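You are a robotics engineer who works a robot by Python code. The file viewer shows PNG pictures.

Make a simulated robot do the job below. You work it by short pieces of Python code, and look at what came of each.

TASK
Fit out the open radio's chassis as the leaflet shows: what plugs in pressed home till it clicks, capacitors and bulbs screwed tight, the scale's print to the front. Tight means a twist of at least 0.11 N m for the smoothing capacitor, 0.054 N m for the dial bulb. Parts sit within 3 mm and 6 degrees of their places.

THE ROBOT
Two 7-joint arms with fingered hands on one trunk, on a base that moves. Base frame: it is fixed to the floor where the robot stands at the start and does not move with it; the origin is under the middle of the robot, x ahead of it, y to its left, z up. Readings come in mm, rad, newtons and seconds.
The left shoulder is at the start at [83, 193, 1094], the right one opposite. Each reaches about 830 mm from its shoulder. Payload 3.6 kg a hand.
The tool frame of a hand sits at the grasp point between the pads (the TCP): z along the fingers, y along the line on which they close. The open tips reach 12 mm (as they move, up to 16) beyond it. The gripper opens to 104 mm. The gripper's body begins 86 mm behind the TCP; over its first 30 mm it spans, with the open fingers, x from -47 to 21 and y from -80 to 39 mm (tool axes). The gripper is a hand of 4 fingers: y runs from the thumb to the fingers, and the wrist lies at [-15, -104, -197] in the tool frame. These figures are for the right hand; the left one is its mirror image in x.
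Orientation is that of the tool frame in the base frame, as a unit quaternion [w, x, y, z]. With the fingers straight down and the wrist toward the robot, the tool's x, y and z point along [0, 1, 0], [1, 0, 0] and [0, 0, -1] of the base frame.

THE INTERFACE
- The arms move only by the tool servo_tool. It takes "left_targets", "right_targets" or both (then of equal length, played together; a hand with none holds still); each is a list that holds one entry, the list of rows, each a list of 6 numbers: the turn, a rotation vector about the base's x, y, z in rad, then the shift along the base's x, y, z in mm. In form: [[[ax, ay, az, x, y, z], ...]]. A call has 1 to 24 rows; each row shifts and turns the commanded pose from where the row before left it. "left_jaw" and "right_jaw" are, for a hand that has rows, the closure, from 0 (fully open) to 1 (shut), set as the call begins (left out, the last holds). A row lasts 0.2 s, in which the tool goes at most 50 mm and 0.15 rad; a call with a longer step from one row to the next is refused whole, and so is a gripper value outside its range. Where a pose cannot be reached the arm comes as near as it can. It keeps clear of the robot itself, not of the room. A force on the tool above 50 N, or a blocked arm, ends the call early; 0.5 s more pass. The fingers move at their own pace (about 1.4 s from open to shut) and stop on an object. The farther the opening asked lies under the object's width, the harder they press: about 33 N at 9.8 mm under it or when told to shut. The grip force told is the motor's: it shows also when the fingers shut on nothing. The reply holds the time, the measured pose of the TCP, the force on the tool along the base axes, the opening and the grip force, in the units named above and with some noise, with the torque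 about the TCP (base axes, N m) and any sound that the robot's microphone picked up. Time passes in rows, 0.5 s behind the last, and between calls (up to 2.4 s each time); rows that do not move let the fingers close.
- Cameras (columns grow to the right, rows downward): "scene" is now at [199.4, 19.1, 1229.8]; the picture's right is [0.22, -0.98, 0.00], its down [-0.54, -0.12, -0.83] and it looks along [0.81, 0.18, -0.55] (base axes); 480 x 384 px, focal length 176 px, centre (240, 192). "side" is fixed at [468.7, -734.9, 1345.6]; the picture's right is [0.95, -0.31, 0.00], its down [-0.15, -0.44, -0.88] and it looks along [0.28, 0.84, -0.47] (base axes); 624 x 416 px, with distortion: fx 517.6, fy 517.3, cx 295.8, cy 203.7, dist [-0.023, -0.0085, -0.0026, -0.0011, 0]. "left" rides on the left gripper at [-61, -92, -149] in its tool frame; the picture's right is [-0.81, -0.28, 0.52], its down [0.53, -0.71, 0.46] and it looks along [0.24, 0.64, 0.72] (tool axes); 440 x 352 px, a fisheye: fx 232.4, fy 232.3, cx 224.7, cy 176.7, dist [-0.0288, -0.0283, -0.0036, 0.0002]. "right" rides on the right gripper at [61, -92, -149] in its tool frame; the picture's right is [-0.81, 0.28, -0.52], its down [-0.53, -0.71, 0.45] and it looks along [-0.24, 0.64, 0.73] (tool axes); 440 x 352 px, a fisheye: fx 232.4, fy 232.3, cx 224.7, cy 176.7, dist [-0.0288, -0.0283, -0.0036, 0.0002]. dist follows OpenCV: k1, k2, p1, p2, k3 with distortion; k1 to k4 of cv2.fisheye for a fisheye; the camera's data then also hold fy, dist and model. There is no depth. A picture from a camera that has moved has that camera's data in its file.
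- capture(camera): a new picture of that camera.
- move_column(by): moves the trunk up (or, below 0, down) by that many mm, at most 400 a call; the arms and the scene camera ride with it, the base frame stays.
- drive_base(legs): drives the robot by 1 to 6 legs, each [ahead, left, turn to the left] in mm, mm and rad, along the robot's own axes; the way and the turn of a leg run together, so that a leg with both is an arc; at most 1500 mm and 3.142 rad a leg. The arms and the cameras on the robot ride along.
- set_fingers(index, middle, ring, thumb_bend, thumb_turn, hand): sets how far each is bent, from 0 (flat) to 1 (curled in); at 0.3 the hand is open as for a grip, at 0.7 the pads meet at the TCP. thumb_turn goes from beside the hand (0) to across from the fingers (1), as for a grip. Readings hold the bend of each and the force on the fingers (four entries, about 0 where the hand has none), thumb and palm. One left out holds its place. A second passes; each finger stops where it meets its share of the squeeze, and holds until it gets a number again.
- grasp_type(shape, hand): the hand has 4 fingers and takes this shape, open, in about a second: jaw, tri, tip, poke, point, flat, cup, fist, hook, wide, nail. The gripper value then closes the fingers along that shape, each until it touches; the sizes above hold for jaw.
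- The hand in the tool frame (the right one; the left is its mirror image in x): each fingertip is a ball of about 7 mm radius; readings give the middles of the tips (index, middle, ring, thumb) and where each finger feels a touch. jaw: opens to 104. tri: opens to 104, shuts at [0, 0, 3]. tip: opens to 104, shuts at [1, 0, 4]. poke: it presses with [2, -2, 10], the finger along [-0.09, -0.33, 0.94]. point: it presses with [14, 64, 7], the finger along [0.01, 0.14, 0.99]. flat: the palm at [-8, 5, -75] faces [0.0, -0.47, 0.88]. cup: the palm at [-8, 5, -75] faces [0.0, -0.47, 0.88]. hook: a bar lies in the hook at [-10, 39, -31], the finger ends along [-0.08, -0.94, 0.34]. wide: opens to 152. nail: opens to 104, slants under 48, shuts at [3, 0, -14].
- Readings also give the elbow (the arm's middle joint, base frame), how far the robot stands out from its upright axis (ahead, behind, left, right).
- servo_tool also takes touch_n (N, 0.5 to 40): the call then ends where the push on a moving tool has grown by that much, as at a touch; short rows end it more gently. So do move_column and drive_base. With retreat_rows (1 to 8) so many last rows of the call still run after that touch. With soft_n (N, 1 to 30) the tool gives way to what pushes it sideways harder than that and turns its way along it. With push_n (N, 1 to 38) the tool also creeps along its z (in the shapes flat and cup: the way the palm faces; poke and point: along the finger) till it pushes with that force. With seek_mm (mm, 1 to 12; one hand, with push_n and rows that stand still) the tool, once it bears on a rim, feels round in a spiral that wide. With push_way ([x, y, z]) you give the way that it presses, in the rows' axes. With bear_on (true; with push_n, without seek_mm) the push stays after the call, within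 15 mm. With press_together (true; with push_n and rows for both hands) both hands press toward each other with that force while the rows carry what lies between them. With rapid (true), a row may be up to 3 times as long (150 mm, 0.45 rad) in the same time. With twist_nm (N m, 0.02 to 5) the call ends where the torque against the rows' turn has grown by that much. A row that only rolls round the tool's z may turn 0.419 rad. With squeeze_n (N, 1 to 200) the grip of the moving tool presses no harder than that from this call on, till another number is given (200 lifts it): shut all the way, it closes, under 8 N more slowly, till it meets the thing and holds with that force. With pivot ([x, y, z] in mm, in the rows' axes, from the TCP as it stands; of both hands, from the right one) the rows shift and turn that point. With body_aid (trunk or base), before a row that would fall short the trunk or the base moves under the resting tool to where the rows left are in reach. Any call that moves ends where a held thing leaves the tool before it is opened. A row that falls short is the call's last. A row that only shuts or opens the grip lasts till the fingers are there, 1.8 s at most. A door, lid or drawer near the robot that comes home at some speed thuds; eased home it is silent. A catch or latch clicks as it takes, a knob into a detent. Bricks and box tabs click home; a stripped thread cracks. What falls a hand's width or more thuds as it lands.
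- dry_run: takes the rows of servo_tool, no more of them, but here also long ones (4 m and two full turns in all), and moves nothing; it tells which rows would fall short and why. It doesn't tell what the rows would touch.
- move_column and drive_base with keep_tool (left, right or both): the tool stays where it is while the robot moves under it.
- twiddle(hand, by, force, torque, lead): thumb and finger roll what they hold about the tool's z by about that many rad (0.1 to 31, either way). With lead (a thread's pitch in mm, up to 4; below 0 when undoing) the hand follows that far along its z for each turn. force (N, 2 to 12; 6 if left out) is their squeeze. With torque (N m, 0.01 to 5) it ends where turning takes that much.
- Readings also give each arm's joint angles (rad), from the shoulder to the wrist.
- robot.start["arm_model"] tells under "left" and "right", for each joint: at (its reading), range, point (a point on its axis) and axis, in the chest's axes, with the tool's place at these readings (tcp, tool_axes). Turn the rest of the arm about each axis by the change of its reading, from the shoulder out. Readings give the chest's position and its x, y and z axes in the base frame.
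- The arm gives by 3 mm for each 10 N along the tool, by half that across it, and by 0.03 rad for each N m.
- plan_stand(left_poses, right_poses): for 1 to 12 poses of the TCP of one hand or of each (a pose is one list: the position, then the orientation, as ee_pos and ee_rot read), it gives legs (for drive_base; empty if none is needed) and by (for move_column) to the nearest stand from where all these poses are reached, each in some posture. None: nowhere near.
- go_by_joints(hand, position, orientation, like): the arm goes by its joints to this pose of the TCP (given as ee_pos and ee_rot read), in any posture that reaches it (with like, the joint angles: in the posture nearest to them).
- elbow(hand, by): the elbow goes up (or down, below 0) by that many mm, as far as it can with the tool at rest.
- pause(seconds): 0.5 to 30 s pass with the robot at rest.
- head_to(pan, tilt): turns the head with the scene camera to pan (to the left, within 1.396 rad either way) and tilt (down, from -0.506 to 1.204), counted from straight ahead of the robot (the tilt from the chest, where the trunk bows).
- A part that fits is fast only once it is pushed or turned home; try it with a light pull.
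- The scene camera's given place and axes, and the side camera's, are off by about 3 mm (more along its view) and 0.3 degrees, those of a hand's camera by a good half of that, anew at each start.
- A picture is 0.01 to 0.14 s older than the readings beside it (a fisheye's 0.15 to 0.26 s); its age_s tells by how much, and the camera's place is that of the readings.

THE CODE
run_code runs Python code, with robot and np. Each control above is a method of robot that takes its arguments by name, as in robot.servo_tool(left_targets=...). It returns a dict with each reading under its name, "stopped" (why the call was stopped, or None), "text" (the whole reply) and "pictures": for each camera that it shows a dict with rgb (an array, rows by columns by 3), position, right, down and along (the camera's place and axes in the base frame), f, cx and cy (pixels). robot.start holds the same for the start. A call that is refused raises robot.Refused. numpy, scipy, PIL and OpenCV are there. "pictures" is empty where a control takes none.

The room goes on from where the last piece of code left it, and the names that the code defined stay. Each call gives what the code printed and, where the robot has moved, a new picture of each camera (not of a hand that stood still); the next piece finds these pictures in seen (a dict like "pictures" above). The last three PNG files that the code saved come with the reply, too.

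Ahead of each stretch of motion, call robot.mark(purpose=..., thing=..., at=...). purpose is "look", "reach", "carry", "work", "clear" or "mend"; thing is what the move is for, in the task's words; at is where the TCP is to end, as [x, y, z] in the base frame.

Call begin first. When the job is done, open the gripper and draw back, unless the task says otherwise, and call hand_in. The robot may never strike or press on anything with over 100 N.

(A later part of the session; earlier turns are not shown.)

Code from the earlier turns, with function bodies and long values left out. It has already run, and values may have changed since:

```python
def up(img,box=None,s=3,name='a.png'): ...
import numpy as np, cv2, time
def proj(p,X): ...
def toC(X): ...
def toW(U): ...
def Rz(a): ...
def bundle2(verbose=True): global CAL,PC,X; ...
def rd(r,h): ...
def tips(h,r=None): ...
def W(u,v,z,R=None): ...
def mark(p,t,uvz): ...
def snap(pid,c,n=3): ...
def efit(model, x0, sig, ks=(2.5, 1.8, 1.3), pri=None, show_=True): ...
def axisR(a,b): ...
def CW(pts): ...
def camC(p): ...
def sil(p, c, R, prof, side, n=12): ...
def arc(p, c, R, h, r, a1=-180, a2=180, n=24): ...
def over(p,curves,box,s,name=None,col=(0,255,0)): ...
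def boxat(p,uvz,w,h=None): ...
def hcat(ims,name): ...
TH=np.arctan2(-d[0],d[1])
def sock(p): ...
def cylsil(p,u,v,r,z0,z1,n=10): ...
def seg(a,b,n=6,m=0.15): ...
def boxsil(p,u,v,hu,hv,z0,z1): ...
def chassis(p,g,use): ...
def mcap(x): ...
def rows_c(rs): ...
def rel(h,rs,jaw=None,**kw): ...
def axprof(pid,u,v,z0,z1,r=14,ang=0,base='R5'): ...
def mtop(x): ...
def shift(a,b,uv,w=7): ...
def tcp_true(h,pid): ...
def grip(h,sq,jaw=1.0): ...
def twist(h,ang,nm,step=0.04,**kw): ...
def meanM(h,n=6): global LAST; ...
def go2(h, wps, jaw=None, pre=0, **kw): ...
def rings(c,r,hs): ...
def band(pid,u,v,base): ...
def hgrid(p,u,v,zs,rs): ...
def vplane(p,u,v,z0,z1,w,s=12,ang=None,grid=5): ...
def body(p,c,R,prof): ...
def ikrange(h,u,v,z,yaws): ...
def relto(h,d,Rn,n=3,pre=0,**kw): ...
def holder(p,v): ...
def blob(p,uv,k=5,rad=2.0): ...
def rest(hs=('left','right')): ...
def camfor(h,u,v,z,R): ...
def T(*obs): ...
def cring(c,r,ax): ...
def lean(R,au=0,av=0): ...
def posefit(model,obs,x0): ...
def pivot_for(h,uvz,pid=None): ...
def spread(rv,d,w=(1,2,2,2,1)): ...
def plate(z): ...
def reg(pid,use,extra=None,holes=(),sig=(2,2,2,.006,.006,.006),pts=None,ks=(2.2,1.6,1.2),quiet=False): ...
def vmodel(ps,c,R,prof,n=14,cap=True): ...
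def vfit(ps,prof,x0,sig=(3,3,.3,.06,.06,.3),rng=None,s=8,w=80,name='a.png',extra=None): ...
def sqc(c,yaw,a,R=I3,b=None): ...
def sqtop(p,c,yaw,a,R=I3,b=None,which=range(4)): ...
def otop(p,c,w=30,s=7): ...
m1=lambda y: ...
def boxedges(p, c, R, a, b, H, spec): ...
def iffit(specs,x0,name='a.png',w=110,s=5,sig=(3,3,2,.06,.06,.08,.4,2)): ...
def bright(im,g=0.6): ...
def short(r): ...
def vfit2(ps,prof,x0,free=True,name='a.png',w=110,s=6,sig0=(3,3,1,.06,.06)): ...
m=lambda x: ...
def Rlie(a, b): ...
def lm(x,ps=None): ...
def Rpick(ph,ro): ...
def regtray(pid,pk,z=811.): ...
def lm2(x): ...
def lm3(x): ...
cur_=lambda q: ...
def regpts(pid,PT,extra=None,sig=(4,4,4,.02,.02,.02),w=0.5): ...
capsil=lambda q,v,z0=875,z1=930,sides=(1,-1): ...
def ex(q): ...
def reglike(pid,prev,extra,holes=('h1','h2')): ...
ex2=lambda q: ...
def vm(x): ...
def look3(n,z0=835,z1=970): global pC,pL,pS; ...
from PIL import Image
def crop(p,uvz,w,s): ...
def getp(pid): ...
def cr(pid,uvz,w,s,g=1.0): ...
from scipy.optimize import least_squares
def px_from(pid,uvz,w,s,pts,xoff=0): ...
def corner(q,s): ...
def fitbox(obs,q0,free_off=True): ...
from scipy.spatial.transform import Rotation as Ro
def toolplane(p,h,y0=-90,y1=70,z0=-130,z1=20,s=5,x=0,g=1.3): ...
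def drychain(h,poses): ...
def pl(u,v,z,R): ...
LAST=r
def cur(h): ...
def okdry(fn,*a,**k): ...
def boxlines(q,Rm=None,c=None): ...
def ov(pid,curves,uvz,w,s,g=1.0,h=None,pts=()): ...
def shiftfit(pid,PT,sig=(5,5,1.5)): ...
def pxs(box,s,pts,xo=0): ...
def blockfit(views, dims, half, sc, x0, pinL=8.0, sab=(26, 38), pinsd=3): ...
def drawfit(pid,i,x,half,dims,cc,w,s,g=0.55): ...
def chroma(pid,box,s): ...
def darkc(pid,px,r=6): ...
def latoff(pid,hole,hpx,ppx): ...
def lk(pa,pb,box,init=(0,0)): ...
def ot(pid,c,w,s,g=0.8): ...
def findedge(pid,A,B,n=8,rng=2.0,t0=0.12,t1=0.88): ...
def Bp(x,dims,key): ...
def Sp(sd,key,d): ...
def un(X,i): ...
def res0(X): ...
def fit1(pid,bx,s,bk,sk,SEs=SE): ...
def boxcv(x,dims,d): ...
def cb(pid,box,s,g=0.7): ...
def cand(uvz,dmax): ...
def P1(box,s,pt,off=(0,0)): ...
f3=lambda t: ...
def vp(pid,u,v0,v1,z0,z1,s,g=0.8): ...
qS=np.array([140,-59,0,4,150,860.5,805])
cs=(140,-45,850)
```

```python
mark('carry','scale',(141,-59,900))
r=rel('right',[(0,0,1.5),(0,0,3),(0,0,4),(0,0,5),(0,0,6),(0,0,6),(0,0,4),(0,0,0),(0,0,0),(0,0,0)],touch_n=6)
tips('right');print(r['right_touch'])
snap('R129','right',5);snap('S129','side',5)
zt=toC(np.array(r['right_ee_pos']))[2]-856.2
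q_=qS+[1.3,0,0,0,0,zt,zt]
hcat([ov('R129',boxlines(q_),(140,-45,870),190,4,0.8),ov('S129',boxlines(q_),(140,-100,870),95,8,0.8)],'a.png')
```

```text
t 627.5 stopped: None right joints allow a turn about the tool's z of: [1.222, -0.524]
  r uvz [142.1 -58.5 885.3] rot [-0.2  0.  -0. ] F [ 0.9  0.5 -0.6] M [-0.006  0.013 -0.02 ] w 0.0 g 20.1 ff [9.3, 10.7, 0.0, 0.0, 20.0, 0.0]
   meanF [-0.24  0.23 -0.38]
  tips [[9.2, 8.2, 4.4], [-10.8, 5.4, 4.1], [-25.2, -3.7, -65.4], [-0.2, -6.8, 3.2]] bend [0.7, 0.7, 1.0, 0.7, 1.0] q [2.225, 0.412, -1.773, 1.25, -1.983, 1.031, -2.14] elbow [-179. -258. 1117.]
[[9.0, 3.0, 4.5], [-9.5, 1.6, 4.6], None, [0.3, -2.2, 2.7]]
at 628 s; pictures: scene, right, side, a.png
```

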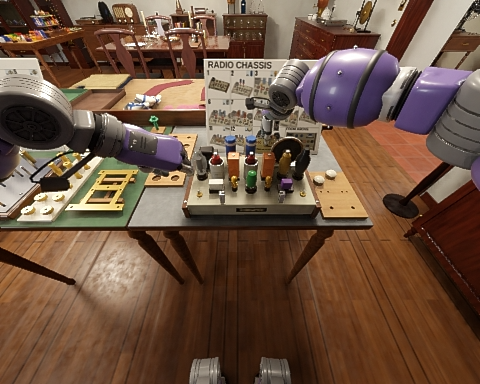

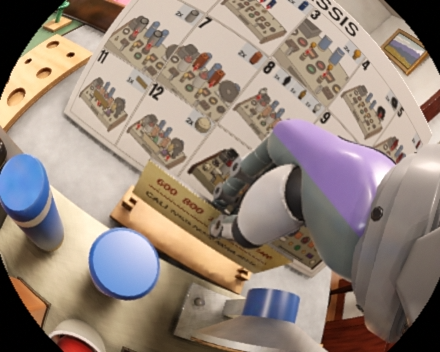

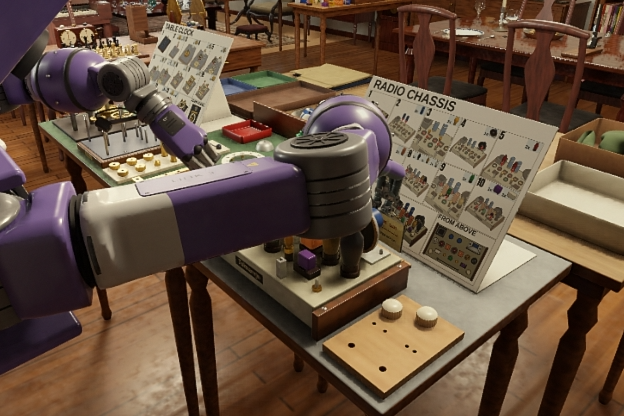

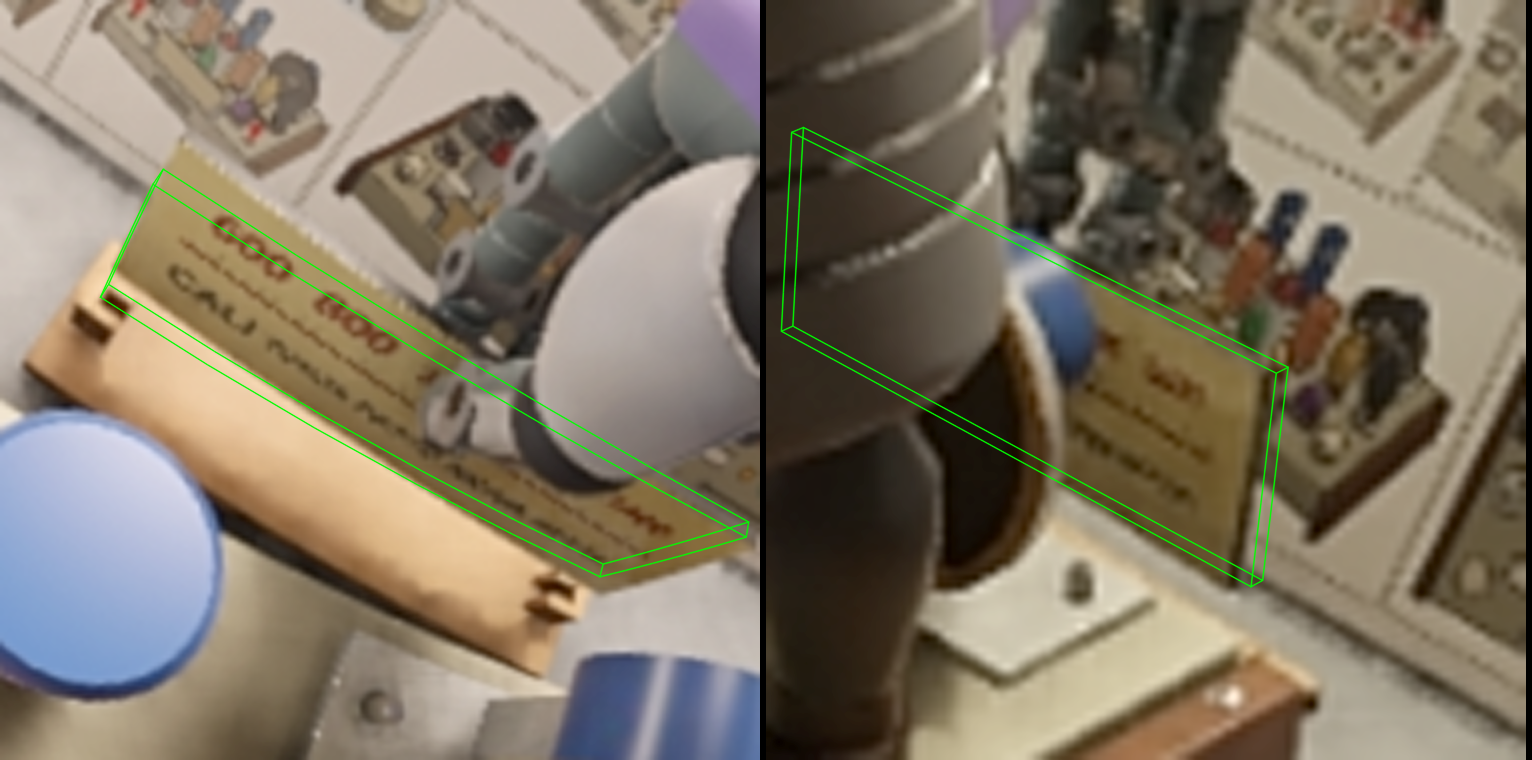

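```python
snap('R129','right',10)
hcat([cb('R129',(125,150,175,210),12,0.9),cb('R129',(240,235,305,285),14.4,0.9)],'a.png')
```

```text
at 628 s; pictures: a.png
```

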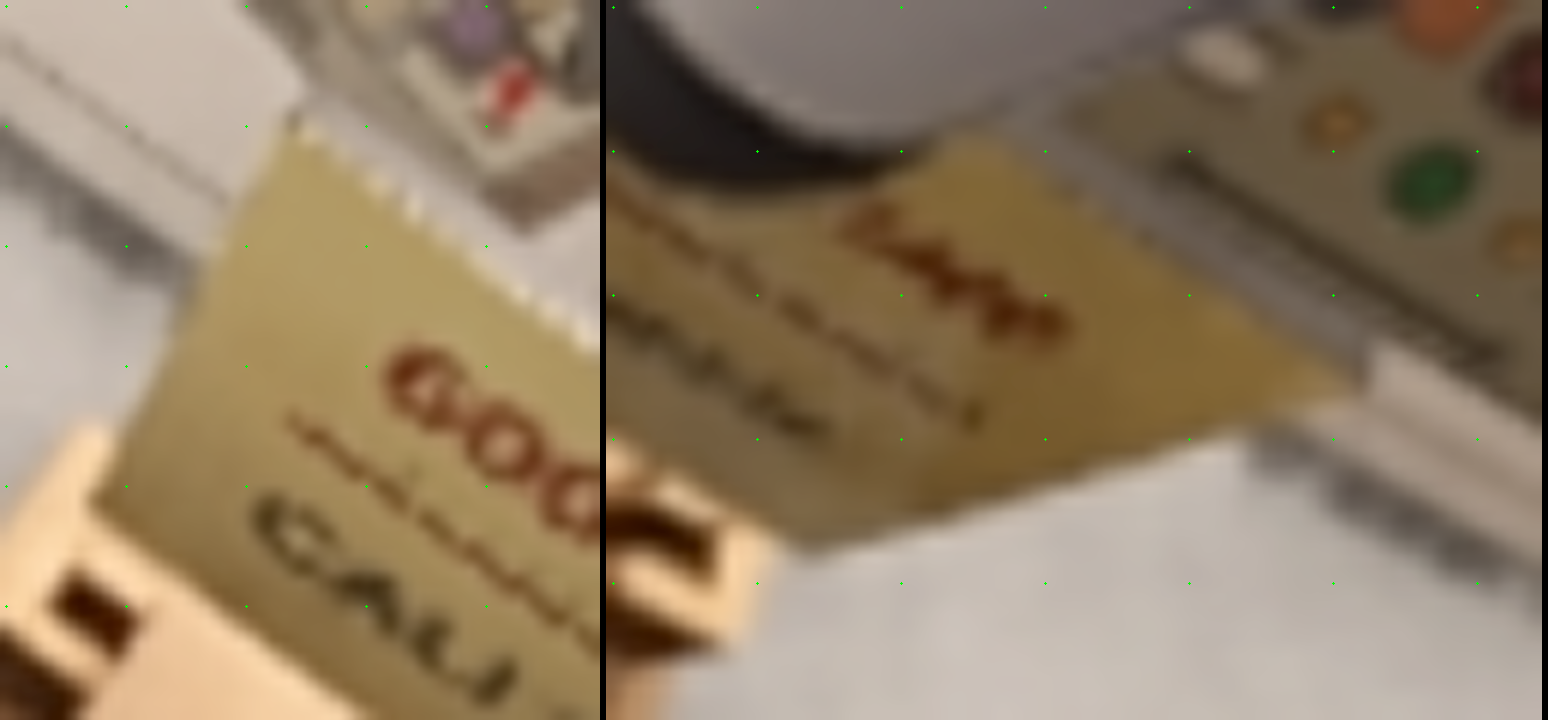

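```python
def Sc(x,key,H=55.5,Ls=150,T=3.0):
    # key=(su,sv,top): x = bottom centre + rotvec
    return x[:3]+Ro.from_rotvec(x[3:6]).as_matrix()@np.array([key[0]*T/2,key[1]*Ls/2,key[2]*H])
cor=list(zip([(-1,1,1),(-1,1,0)],pxs((125,150),12,[(292,124),(87,503)])))+list(zip([(-1,-1,1),(-1,-1,0)],pxs((240,235),14.4,[(1367,392),(803,562)],606)))
bS_=boxat(PC['S129'],(140,-100,870),95)
corS=list(zip([(-1,-1,1),(-1,-1,0)],pxs(bS_[:2],8,[(1258,368),(1229,588)],766)))
def rs(y):
    o=[(y[6]-55.5)/1.5,(y[7]-149.6)/0.4]+list(y[8:10]/0.5)
    for k,p in cor: o+=list((proj(PC['R129'],toW(Sc(y,k,y[6],y[7]))).ravel()-p)/0.35)
    for k,p in corS: o+=list((proj(PC['S129'],toW(Sc(y,k,y[6],y[7]))).ravel()+y[8:10]-p)/0.7)
    return np.array(o)
r_=least_squares(rs,np.r_[141,-59,834,0,0,0,55.5,149.6,0,0]);y=r_.x;sd=np.sqrt(np.diag(np.linalg.inv(r_.jac.T@r_.jac)))
print(y[:3].round(1),np.degrees(y[3:6]).round(2),y[6:].round(1),'sd',sd[:3].round(1),np.degrees(sd[3:6]).round(2),r_.fun.round(1))
Pt,Rt=rd(LAST,'right');tc=toC(Pt);print(tc, 'pinch height point',Sc(y,(0,0,0.85),y[6],y[7]))
```

```text
[140.  -58.1 838.9] [ 0.83  2.4  -4.61] [ 55.7 149.7  -0.1   0.4] sd [0.5 0.3 0.9] [0.38 0.52 0.28] [ 0.1  0.4 -0.2  0.9  0.2 -0.6  0.1  0.9 -0.6  0.7  0.2 -0.8  0.7 -0.4 -0.4 -0.8]
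[142.128 -58.494 885.3  ] pinch height point [141.957 -58.868 886.219]
at 628 s; pictures: none, as the robot has not moved
```

```python
Rc=Rz(TH)@Ro.from_rotvec(-y[3:6]).as_matrix()@Rz(-TH)
RS=Rc@Rt
offS=Ro.from_rotvec(-y[3:6]).as_matrix()@(tc-y[:3]);print('TCP from bottom centre',offS.round(1))
tgt=np.array([-90,0,893.5])+offS
mark('carry','scale',tuple(tgt))
wps=[W(142,-58,1005,RS),W(95,-45,1025,RS),W(-50,-8,1025,RS),W(tgt[0]-2,tgt[1],1000,RS),W(*tgt,RS)]
if okdry(go2,'right',wps):
    r=go2('right',wps,vmax=32,rad=20,hold=3)
    tips('right')
    for pid,c in (('R130','right'),('L130','left'),('S130','side'),('C130','scene')): snap(pid,c,8)
    up(PC['R130']['rgb'],(100,130,330,310),6,'a.png');up(PC['L130']['rgb'],(180,40,340,200),7,'b.png')
```

```text
TCP from bottom centre [ 0.2  0.4 46.4]
t 631.2 stopped: None right joints allow a turn about the tool's z of: [5.061, -1.047]
  r uvz [-92.    1.  938.8] rot [-0.7 -2.4  4.8] F [ 0.6  0.2 -0.4] M [-0.007 -0.019  0.02 ] w 0.0 g 19.8 ff [8.3, 11.7, 0.0, 0.0, 20.1, 0.0]
  tips [[8.3, 4.9, 3.4], [-9.8, 5.5, 3.6], [-25.2, -3.7, -65.4], [-2.1, -7.3, 2.2]] bend [0.71, 0.71, 1.0, 0.7, 1.0] q [2.463, 0.565, -1.772, 2.258, -2.07, 1.429, -1.468] elbow [-212. -308. 1182.]
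at 631 s; pictures: scene, right, side, a.png, b.png
```

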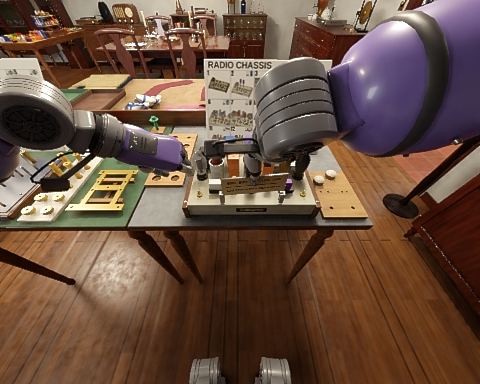

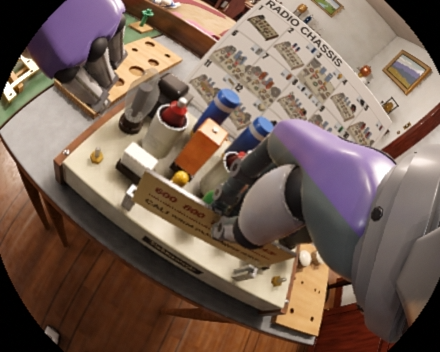

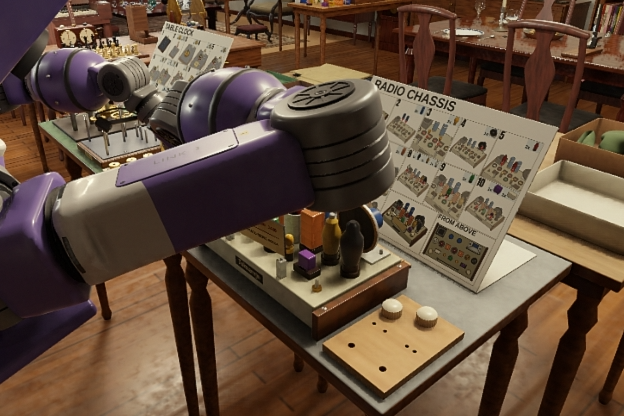

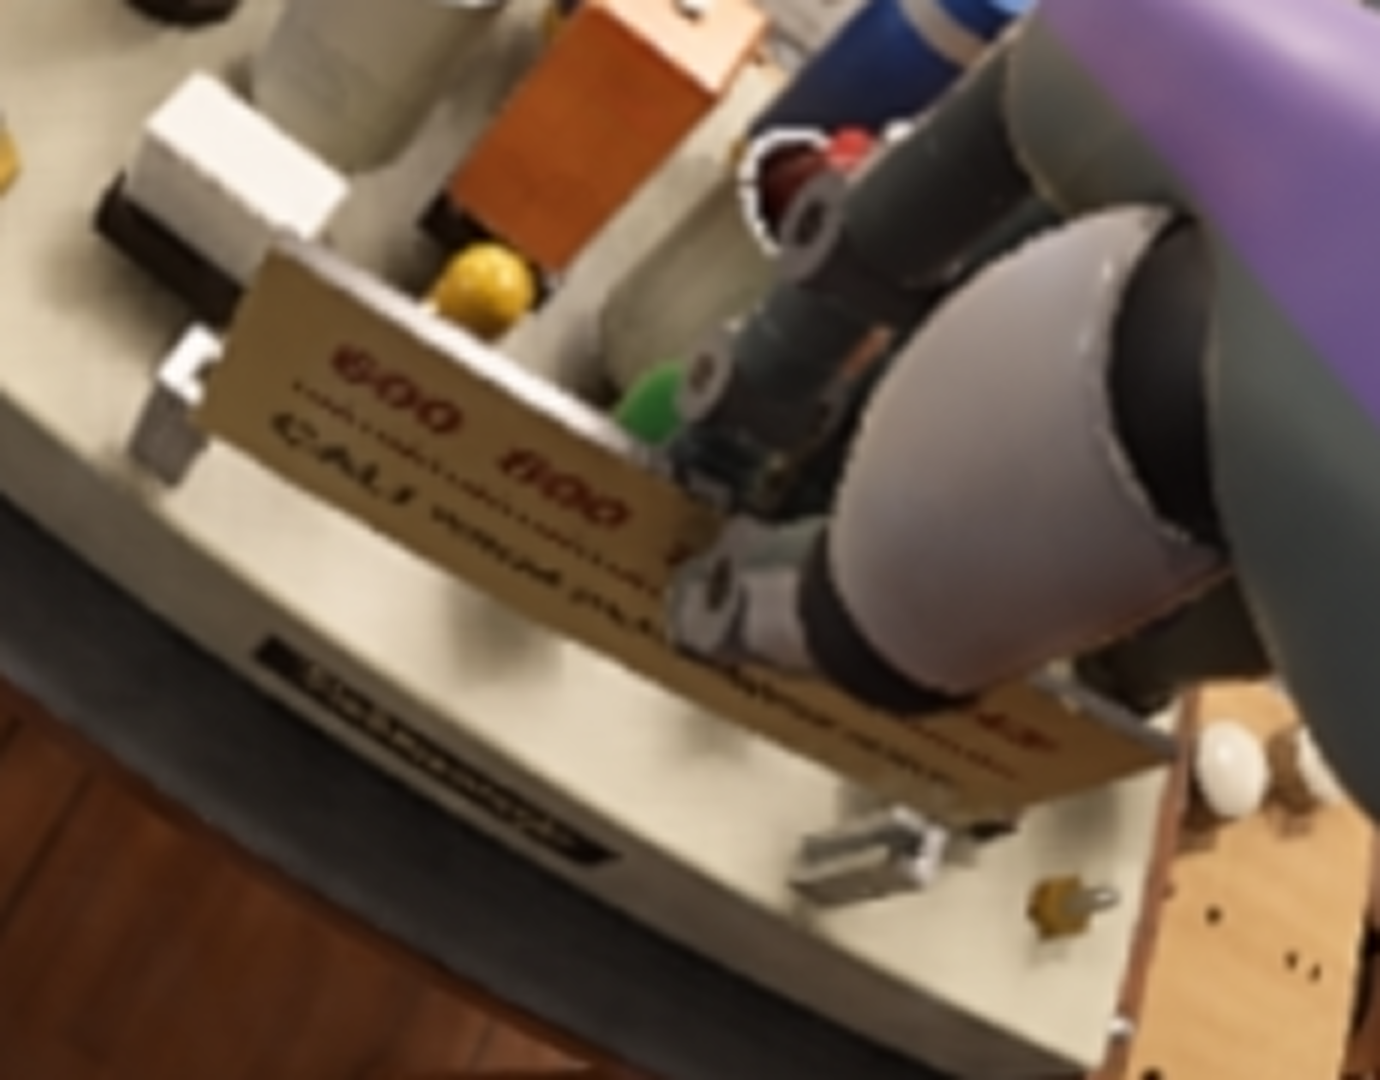

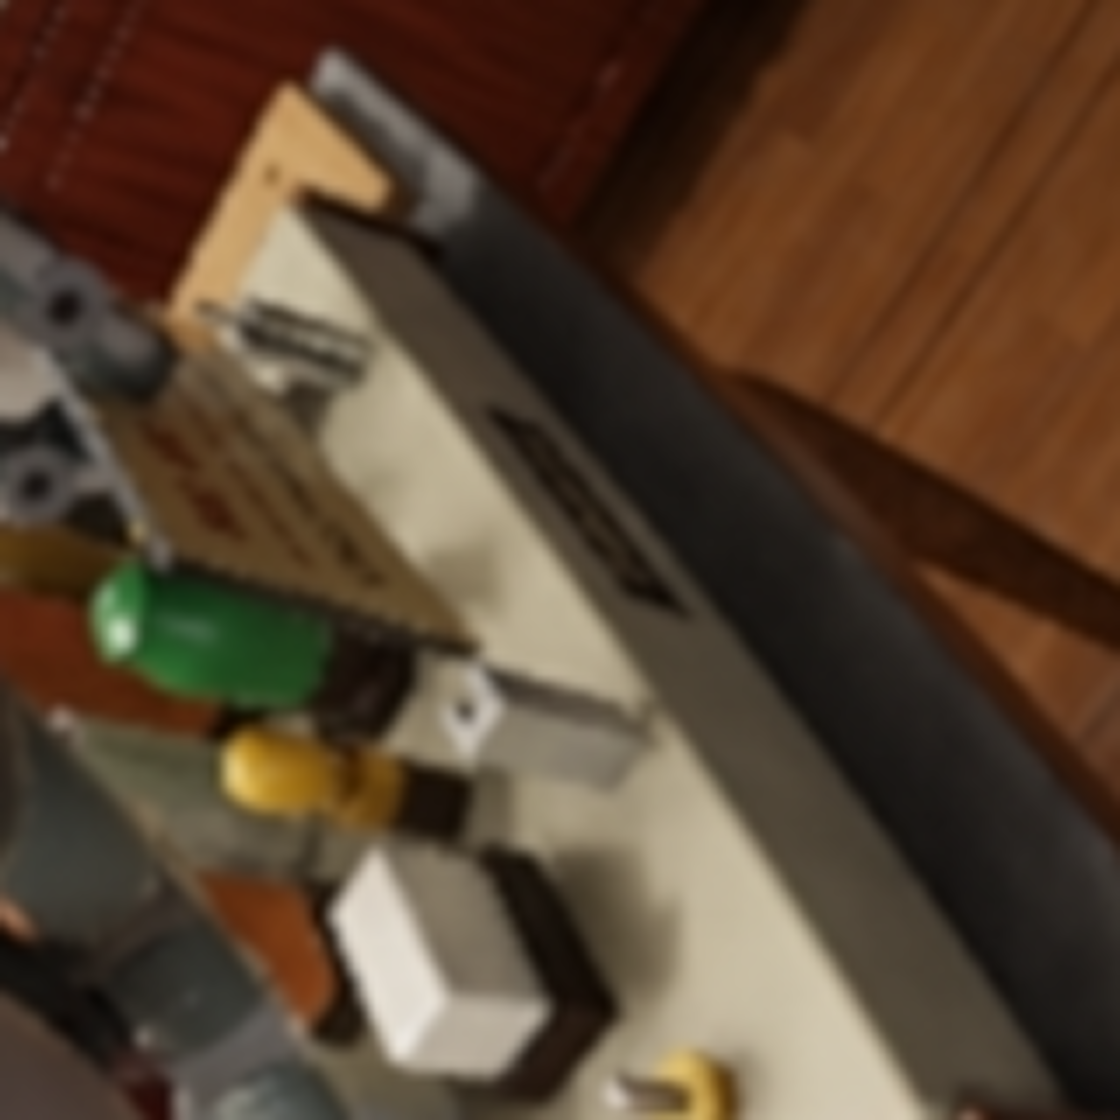

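```python
def postcv(sg):
    pts=[(-95.7,68),(-95.7,79.4),(-84.3,79.4),(-84.3,68),(-87.4,68),(-87.4,75.3),(-92.6,75.3),(-92.6,68),(-95.7,68)]
    top=np.array([(a,b*sg,886.) for a,b in pts])
    return [top]+[np.array([(a,b*sg,886.),(a,b*sg,856.)]) for a,b in [(-95.7,68),(-95.7,79.4)]]
PCV=postcv(1)+postcv(-1)
def sheet(n,cv=(),g=0.8):
    A=[ov('R%d'%n,cv,(-90,73,882),44,12,g),ov('R%d'%n,cv,(-90,-73,882),44,12,g),ov('S%d'%n,cv,(-90,-73,882),33,16,g)]
    B=[ov('L%d'%n,cv,(-90,73,882),44,12,g),ov('L%d'%n,cv,(-90,-73,882),33,16,g),ov('S%d'%n,cv,(-90,73,882),33,16,g)]
    print([boxat(PC['R%d'%n],(-90,73,882),44)[:2],boxat(PC['R%d'%n],(-90,-73,882),44)[:2],boxat(PC['S%d'%n],(-90,-73,882),33)[:2]],[boxat(PC['L%d'%n],(-90,73,882),44)[:2],boxat(PC['L%d'%n],(-90,-73,882),33)[:2]])
    return np.vstack([np.hstack(A),np.hstack(B)])
Image.fromarray(sheet(130)).save('a.png');Image.fromarray(sheet(130,PCV)).save('b.png')
```

```text
[(110, 173), (225, 250), (263, 244)] [(227, 118), (200, 70)]
[(110, 173), (225, 250), (263, 244)] [(227, 118), (200, 70)]
at 631 s; pictures: a.png, b.png
```

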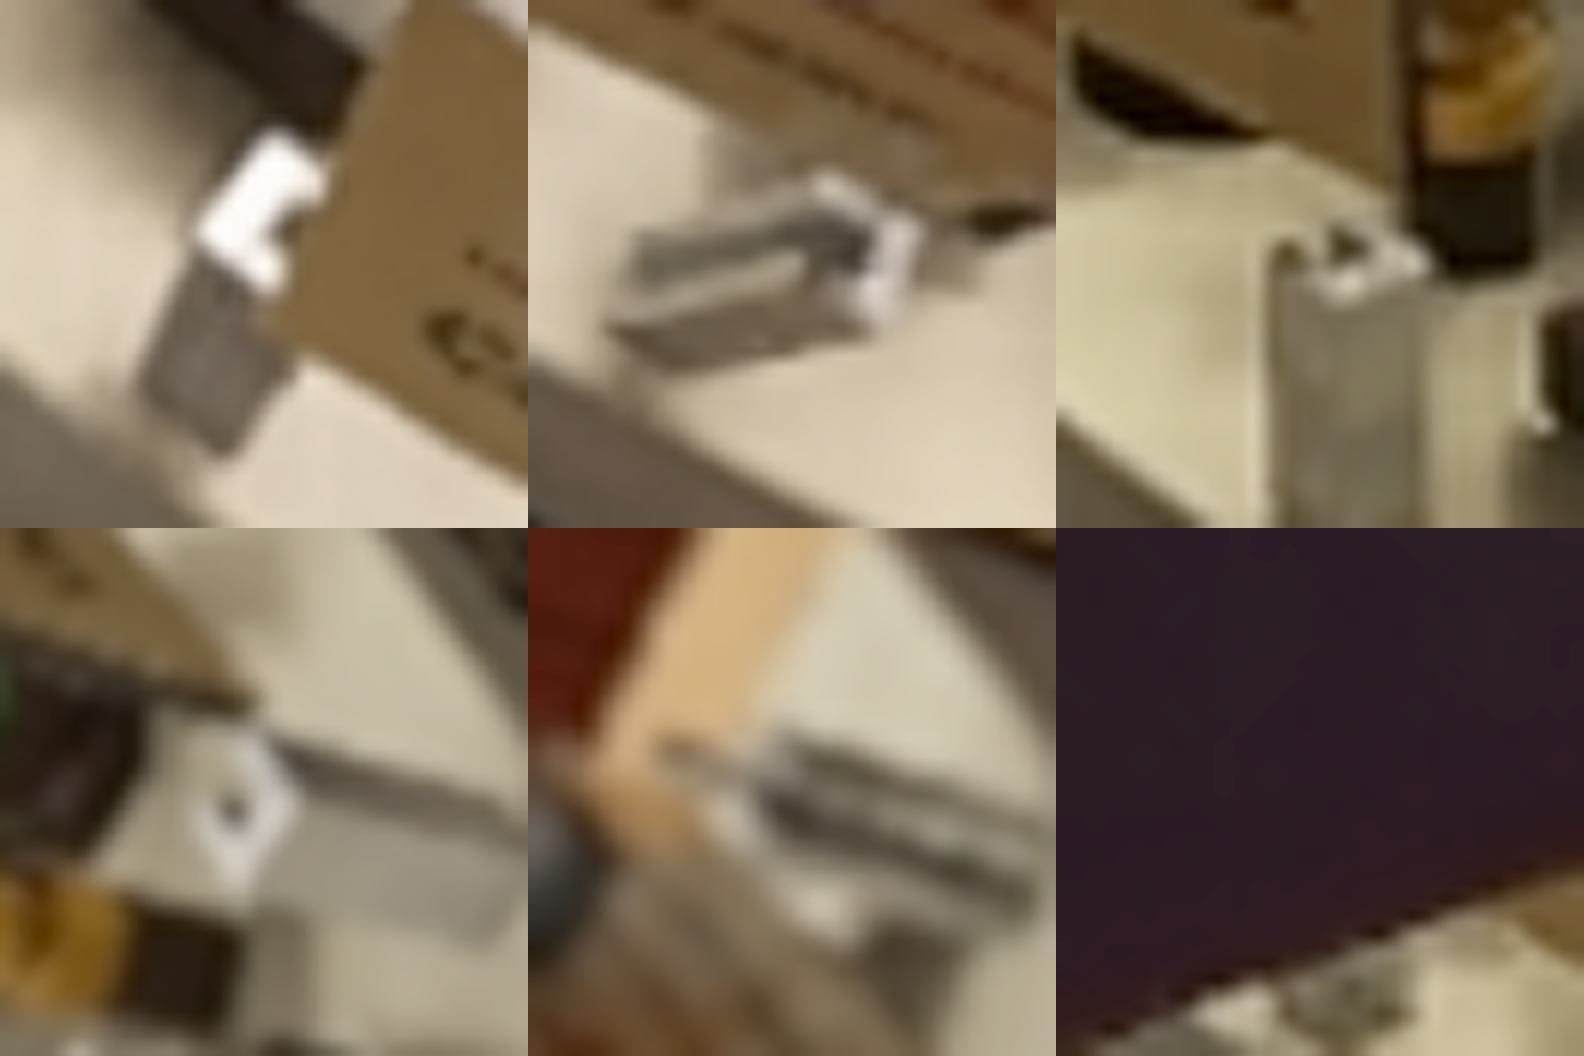

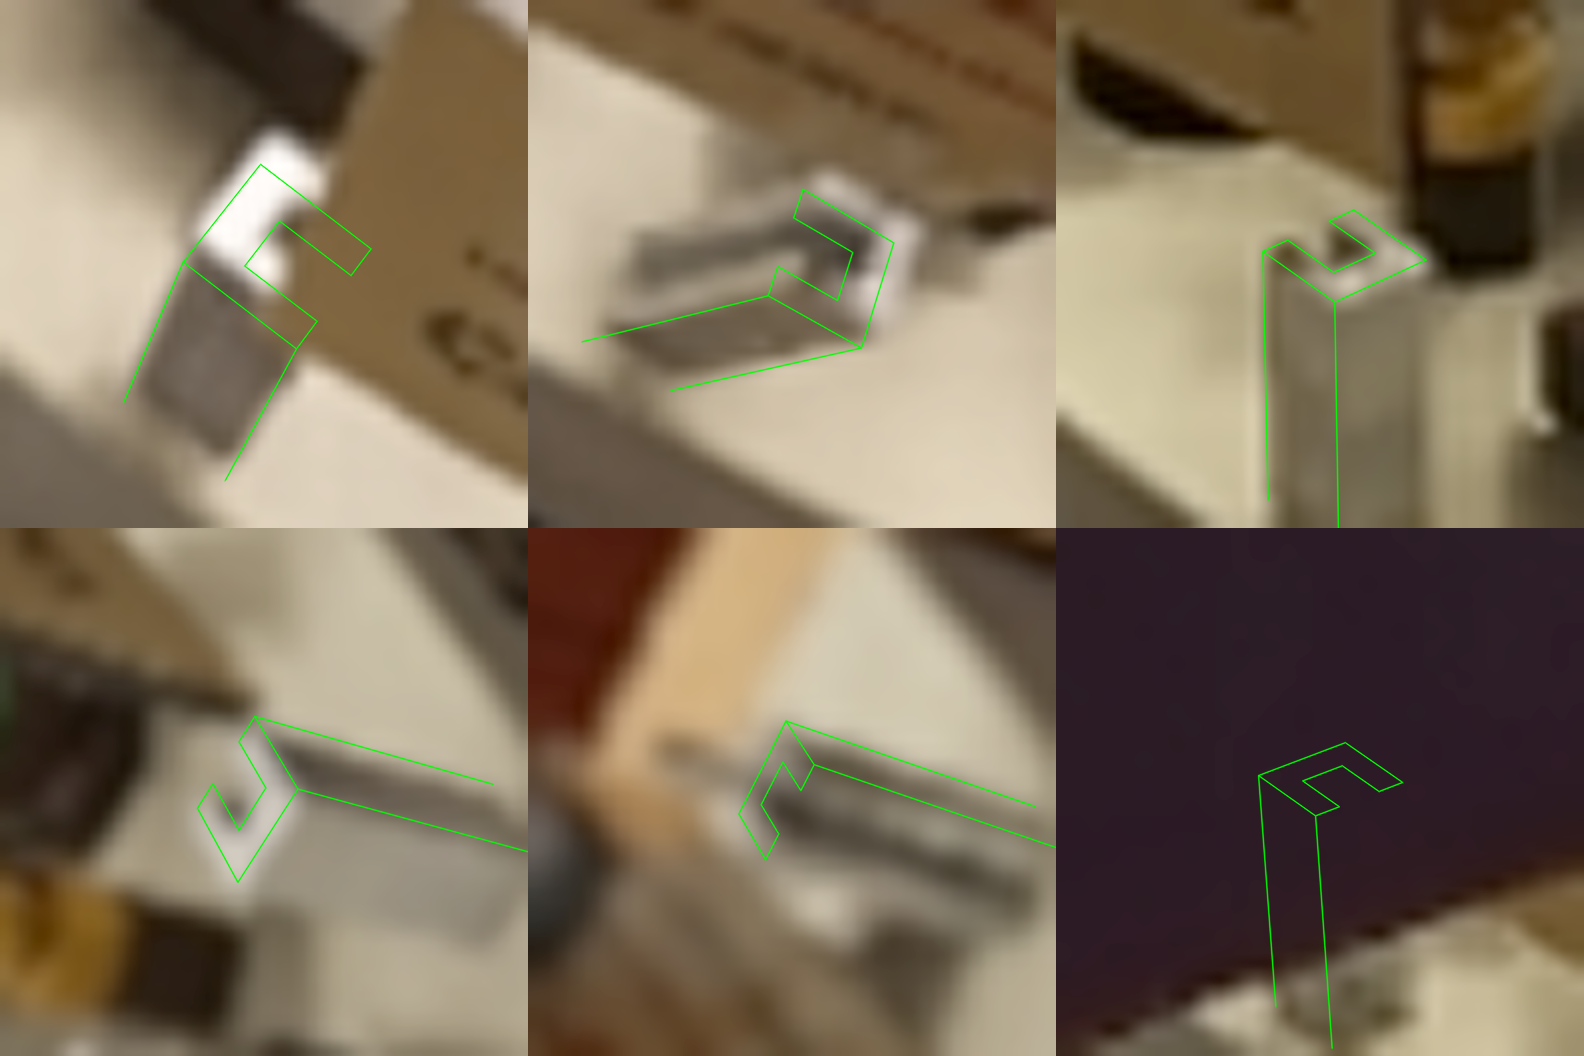

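```python
def scalefit(V,x0=None,H=55.7,Ls=149.7,prior=None):
    pids=list(V)
    def res(y):
        o=[]
        for i,pid in enumerate(pids):
            d=y[6+6*i:9+6*i];w=y[9+6*i:12+6*i];Rw=Ro.from_rotvec(w).as_matrix();c=np.array([-90,0,886.])
            o+=list(d/3)+list(w/0.006)
            f=lambda X: proj(PC[pid],toW(c+Rw@(X-c)+d)).ravel()
            for X,p in V[pid]['lm']: o+=list((f(np.array(X,float))-p)/0.4)
            for it in V[pid]['pl']: o+=list((f(Sc(y,it[0],H,Ls))-it[1])/(it[2] if len(it)>2 else 0.4))
        return np.array(o)
    r=least_squares(res,np.r_[[-90,0,890,0,0,0] if x0 is None else x0,np.zeros(6*len(pids))],loss='soft_l1');y=r.x
    C=np.linalg.inv(r.jac.T@r.jac);sd=np.sqrt(np.diag(C))
    print('bottom centre',y[:3].round(2),'rot',np.degrees(y[3:6]).round(2),'sd',sd[:3].round(2),np.degrees(sd[3:6]).round(2),'rms',np.sqrt(np.mean(r.fun**2)).round(2))
    print(' left end',(Sc(y,(0,1,0),H,Ls)-[-90,Ls/2,886]).round(2),' right end',(Sc(y,(0,-1,0),H,Ls)-[-90,-Ls/2,886]).round(2),'cam',[y[6+6*i:9+6*i].round(1) for i in range(len(pids))])
    return y
def Q(box,s,pt,off=(0,0)): return P1(box,s,pt,off)
def LMR(b1,b2,pts):
    K=[(-95.7,79.4,886),(-84.3,79.4,886),(-95.7,79.4,856),(-95.7,68,856),(-95.7,-79.4,886),(-84.3,-79.4,886),(-84.3,-68,886),(-95.7,-68,856),(-95.7,-79.4,856)]
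    return [(k,Q(b1,12,p) if i<4 else Q(b2,12,p,(528,0))) for i,(k,p) in enumerate(zip(K,pts)) if p is not None]
lmL=[((-95.7,79.4,886),Q((227,118),12,(299,797),(0,528))),((-84.3,79.4,886),Q((227,118),12,(238,888),(0,528))),((-95.7,68,886),Q((227,118),12,(254,728),(0,528))),((-95.7,-68,886),Q((200,70),16,(800,778),(528,528))),((-84.3,-79.4,886),Q((200,70),16,(722,822),(528,528)))]
lmS=[((-95.7,-79.4,886),Q((263,244),16,(1337,301),(1056,0))),((-84.3,-79.4,886),Q((263,244),16,(1429,262),(1056,0))),((-95.7,-68,886),Q((263,244),16,(1268,252),(1056,0)))]
V={'R130':dict(lm=LMR((110,173),(225,250),[(196,236),(273,136),(136,385),(226,462),(882,332),(918,222),(826,172),(604,328),(682,380)]),
   pl=[((-1,1,0),Q((110,173),12,(262,322))),((-1,1,1),Q((100,130),6,(272,247))),((-1,-1,1),Q((100,130),6,(1174,762))),((-1,-1,0),Q((225,250),12,(965,213),(528,0)),1.0)]),
   'L130':dict(lm=lmL,pl=[((-1,1,0),Q((227,118),12,(263,700),(0,528))),((-1,1,1),Q((180,40),7,(160,548)),0.8)]),
   'S130':dict(lm=lmS,pl=[((-1,-1,0),Q((263,244),16,(1396,200),(1056,0)))])}
yS=scalefit(V)
```

```text
bottom centre [-90.96  -3.02 890.4 ] rot [-0.67 -2.8   5.84] sd [0.51 0.52 0.69] [0.5  0.58 0.31] rms 0.8
 left end [-8.55 -3.41  3.34]  right end [ 6.63 -2.62  5.45] cam [array([ 1.3, -0. ,  2.4]), array([0.3, 2. , 1.3]), array([ 0.2, -0. , -0. ])]
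at 631 s; pictures: none, as the robot has not moved
```

```python
mark('carry','scale',(-90,4,938))
piv=Rz(TH)@np.array([2.3,-4.0,-46])
w=-yS[3:6]/4
r=rel('right',[tuple(w)+(0.25,0.75,-0.1)]*4+[(0,0,0,0,0,0)]*3,pivot=list(piv))
tips('right')
for pid,c in (('R131','right'),('L131','left'),('S131','side')): snap(pid,c,10)
Image.fromarray(sheet(131)).save('a.png');up(PC['R131']['rgb'],(100,130,330,310),6,'b.png')
```

```text
t 632.7 stopped: None right joints allow a turn about the tool's z of: [5.061, -1.047]
  r uvz [-86.1   3.9 939.2] rot [-0.2  0.3 -1.1] F [-0.5 -0.5 -0.5] M [ 0.008 -0.035 -0.02 ] w 0.0 g 19.9 ff [8.9, 11.5, 0.1, 0.1, 20.1, 0.0]
   meanF [-0.04  0.17 -0.43]
  tips [[8.3, 6.4, 2.9], [-9.8, 5.5, 3.6], [-25.2, -3.7, -65.4], [-2.1, -7.3, 2.2]] bend [0.71, 0.71, 1.0, 0.7, 1.0] q [2.456, 0.527, -1.756, 2.196, -2.007, 1.473, -1.414] elbow [-205. -294. 1180.]
[(108, 181), (228, 245), (263, 244)] [(227, 118), (200, 70)]
at 633 s; pictures: scene, right, side, a.png, b.png
```

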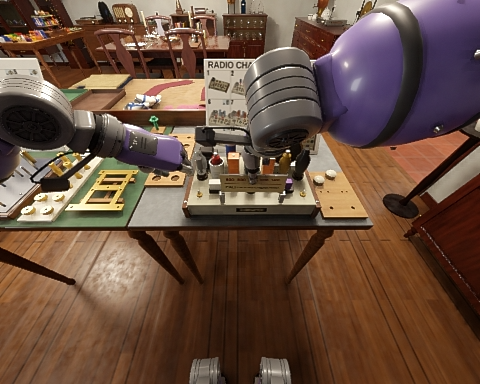

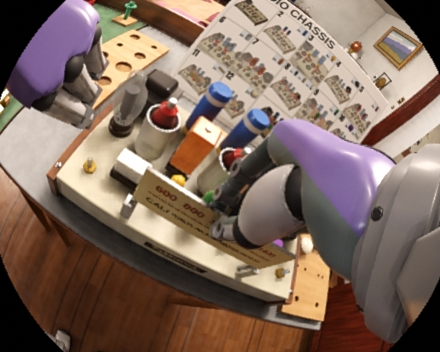

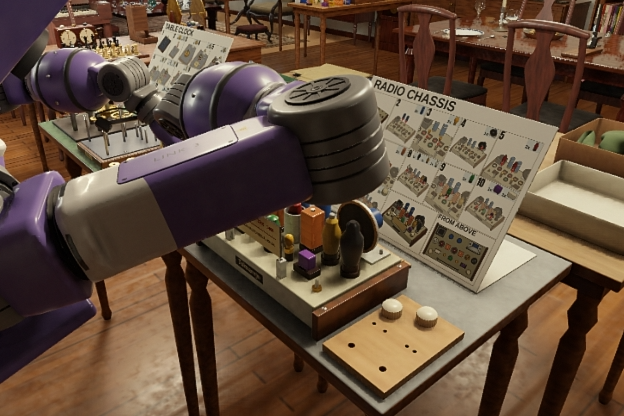

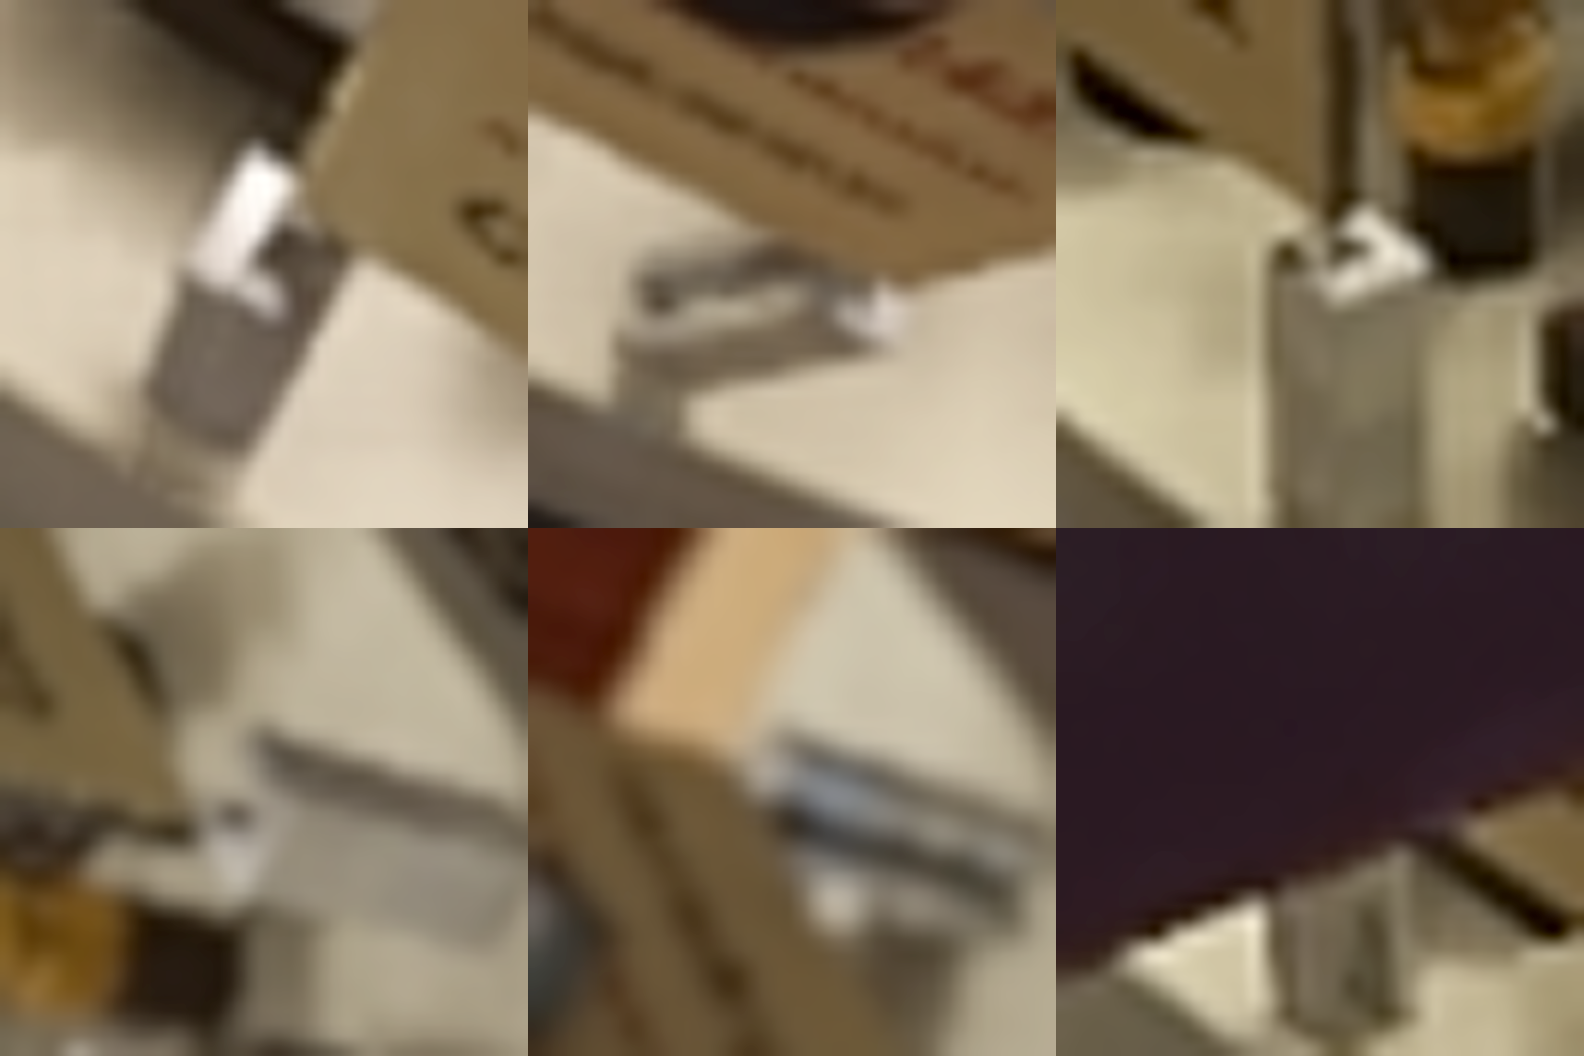

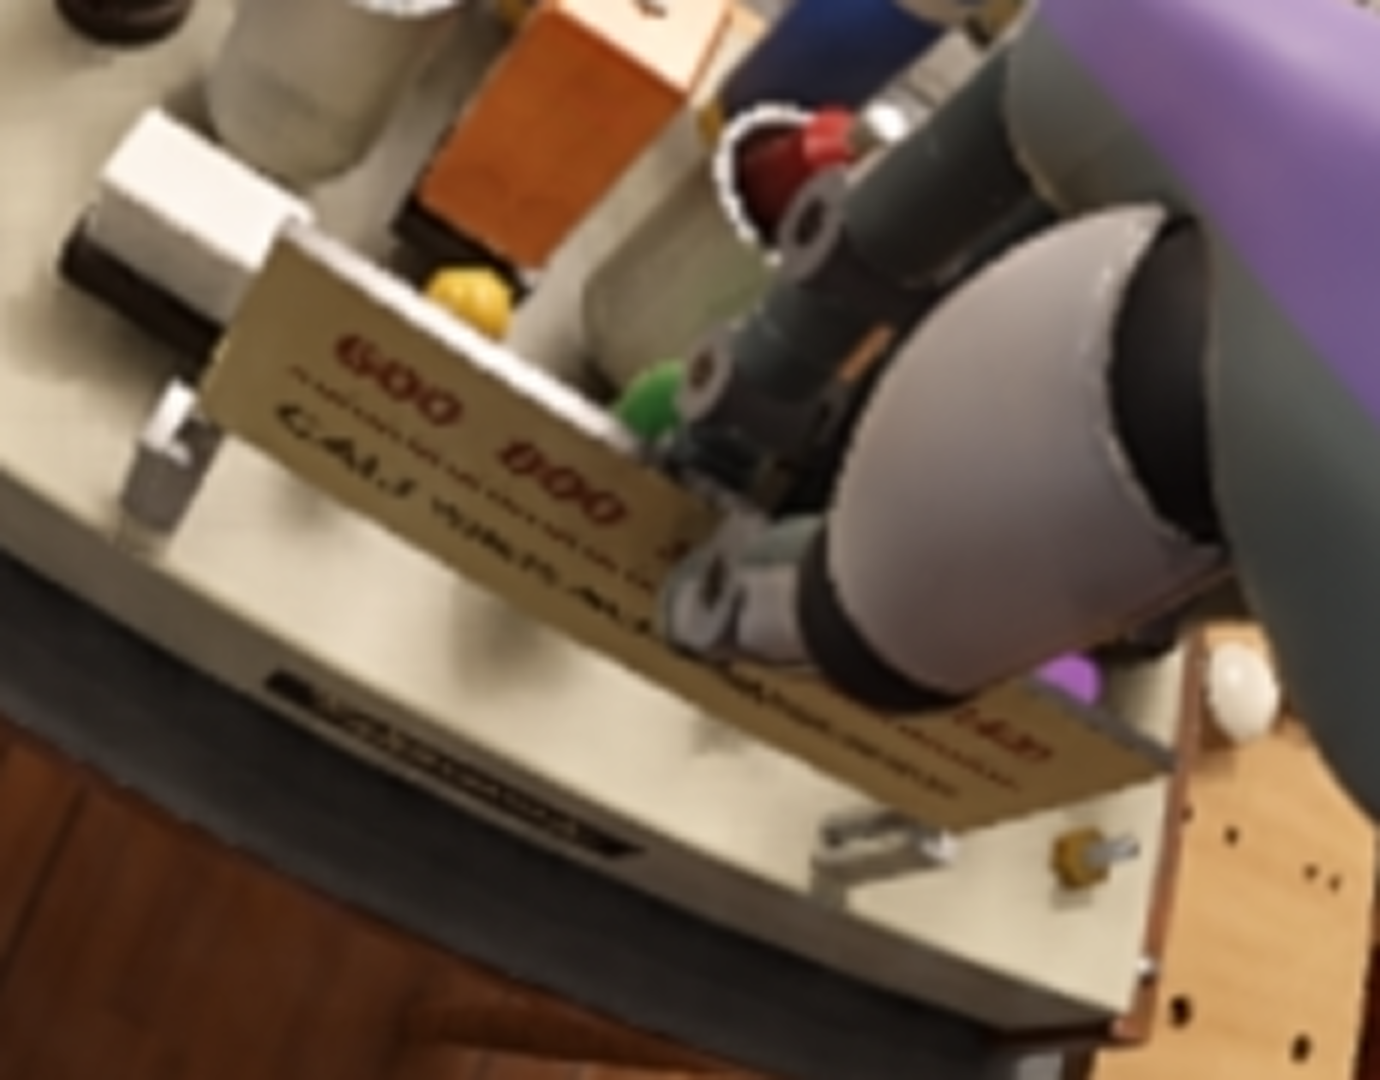

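```python
Sc.__defaults__=(55.5,150,3.6)
def Sc(x,key,H=55.5,Ls=150,T=3.6):
    return x[:3]+Ro.from_rotvec(x[3:6]).as_matrix()@np.array([key[0]*T/2,key[1]*Ls/2,key[2]*H])
V={'R131':dict(lm=LMR((108,181),(228,245),[(184,262),(258,147),(146,402),(232,470),(880,355),None,None,(612,348),(688,395)]),
   pl=[((-1,1,0),Q((108,181),12,(306,207))),((-1,1,1),Q((100,130),6,(278,236))),((-1,-1,1),Q((100,130),6,(1173,768))),((-1,-1,0),Q((228,245),12,(900,293),(528,0)))]),
   'L131':dict(lm=lmL,pl=[((-1,1,0),Q((227,118),12,(196,820),(0,528))),((-1,-1,0),Q((200,70),16,(738,765),(528,528)),0.6)]),
   'S131':dict(lm=lmS,pl=[((-1,-1,0),Q((263,244),16,(1326,232),(1056,0)))])}
yS=scalefit(V)
def sheetfit(n,y):
    ims=[]
    for i,c in enumerate('RLS'):
        d=y[6+6*i:9+6*i];Rw=Ro.from_rotvec(y[9+6*i:12+6*i]).as_matrix();c0_=np.array([-90,0,886.])
        tf=lambda A: c0_+(np.array(A)-c0_)@Rw.T+d
        cv=[tf(a) for a in PCV]+[tf(np.linspace(Sc(y,a,55.7,149.7),Sc(y,b,55.7,149.7),25)) for a,b in [((-1,1,1),(-1,1,0)),((-1,1,0),(-1,-1,0)),((-1,-1,0),(-1,-1,1)),((1,1,1),(1,1,0)),((1,-1,0),(1,-1,1))]]
        pid=c+str(n)
        if c=='R': A=[ov(pid,cv,(-90,73,882),44,12,.8),ov(pid,cv,(-90,-73,882),44,12,.8)]
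        if c=='L': B=[ov(pid,cv,(-90,73,882),44,12,.8),ov(pid,cv,(-90,-73,882),33,16,.8)]
        if c=='S': A.append(ov(pid,cv,(-90,-73,882),33,16,.8));B.append(ov(pid,cv,(-90,73,882),33,16,.8))
    Image.fromarray(np.vstack([np.hstack(A),np.hstack(B)])).save('c.png')
sheetfit(131,yS)
```

```text
bottom centre [-87.8   -1.07 890.41] rot [-0.55 -0.18 -1.68] sd [0.45 0.49 0.59] [0.39 0.79 0.3 ] rms 1.02
 left end [ 4.4  -1.1   3.69]  right end [ 0.01 -1.03  5.13] cam [array([ 0.1, -0.4,  1.6]), array([1.1, 0.4, 0.3]), array([ 0.1, -0.1, -0.2])]
at 633 s; pictures: c.png
```

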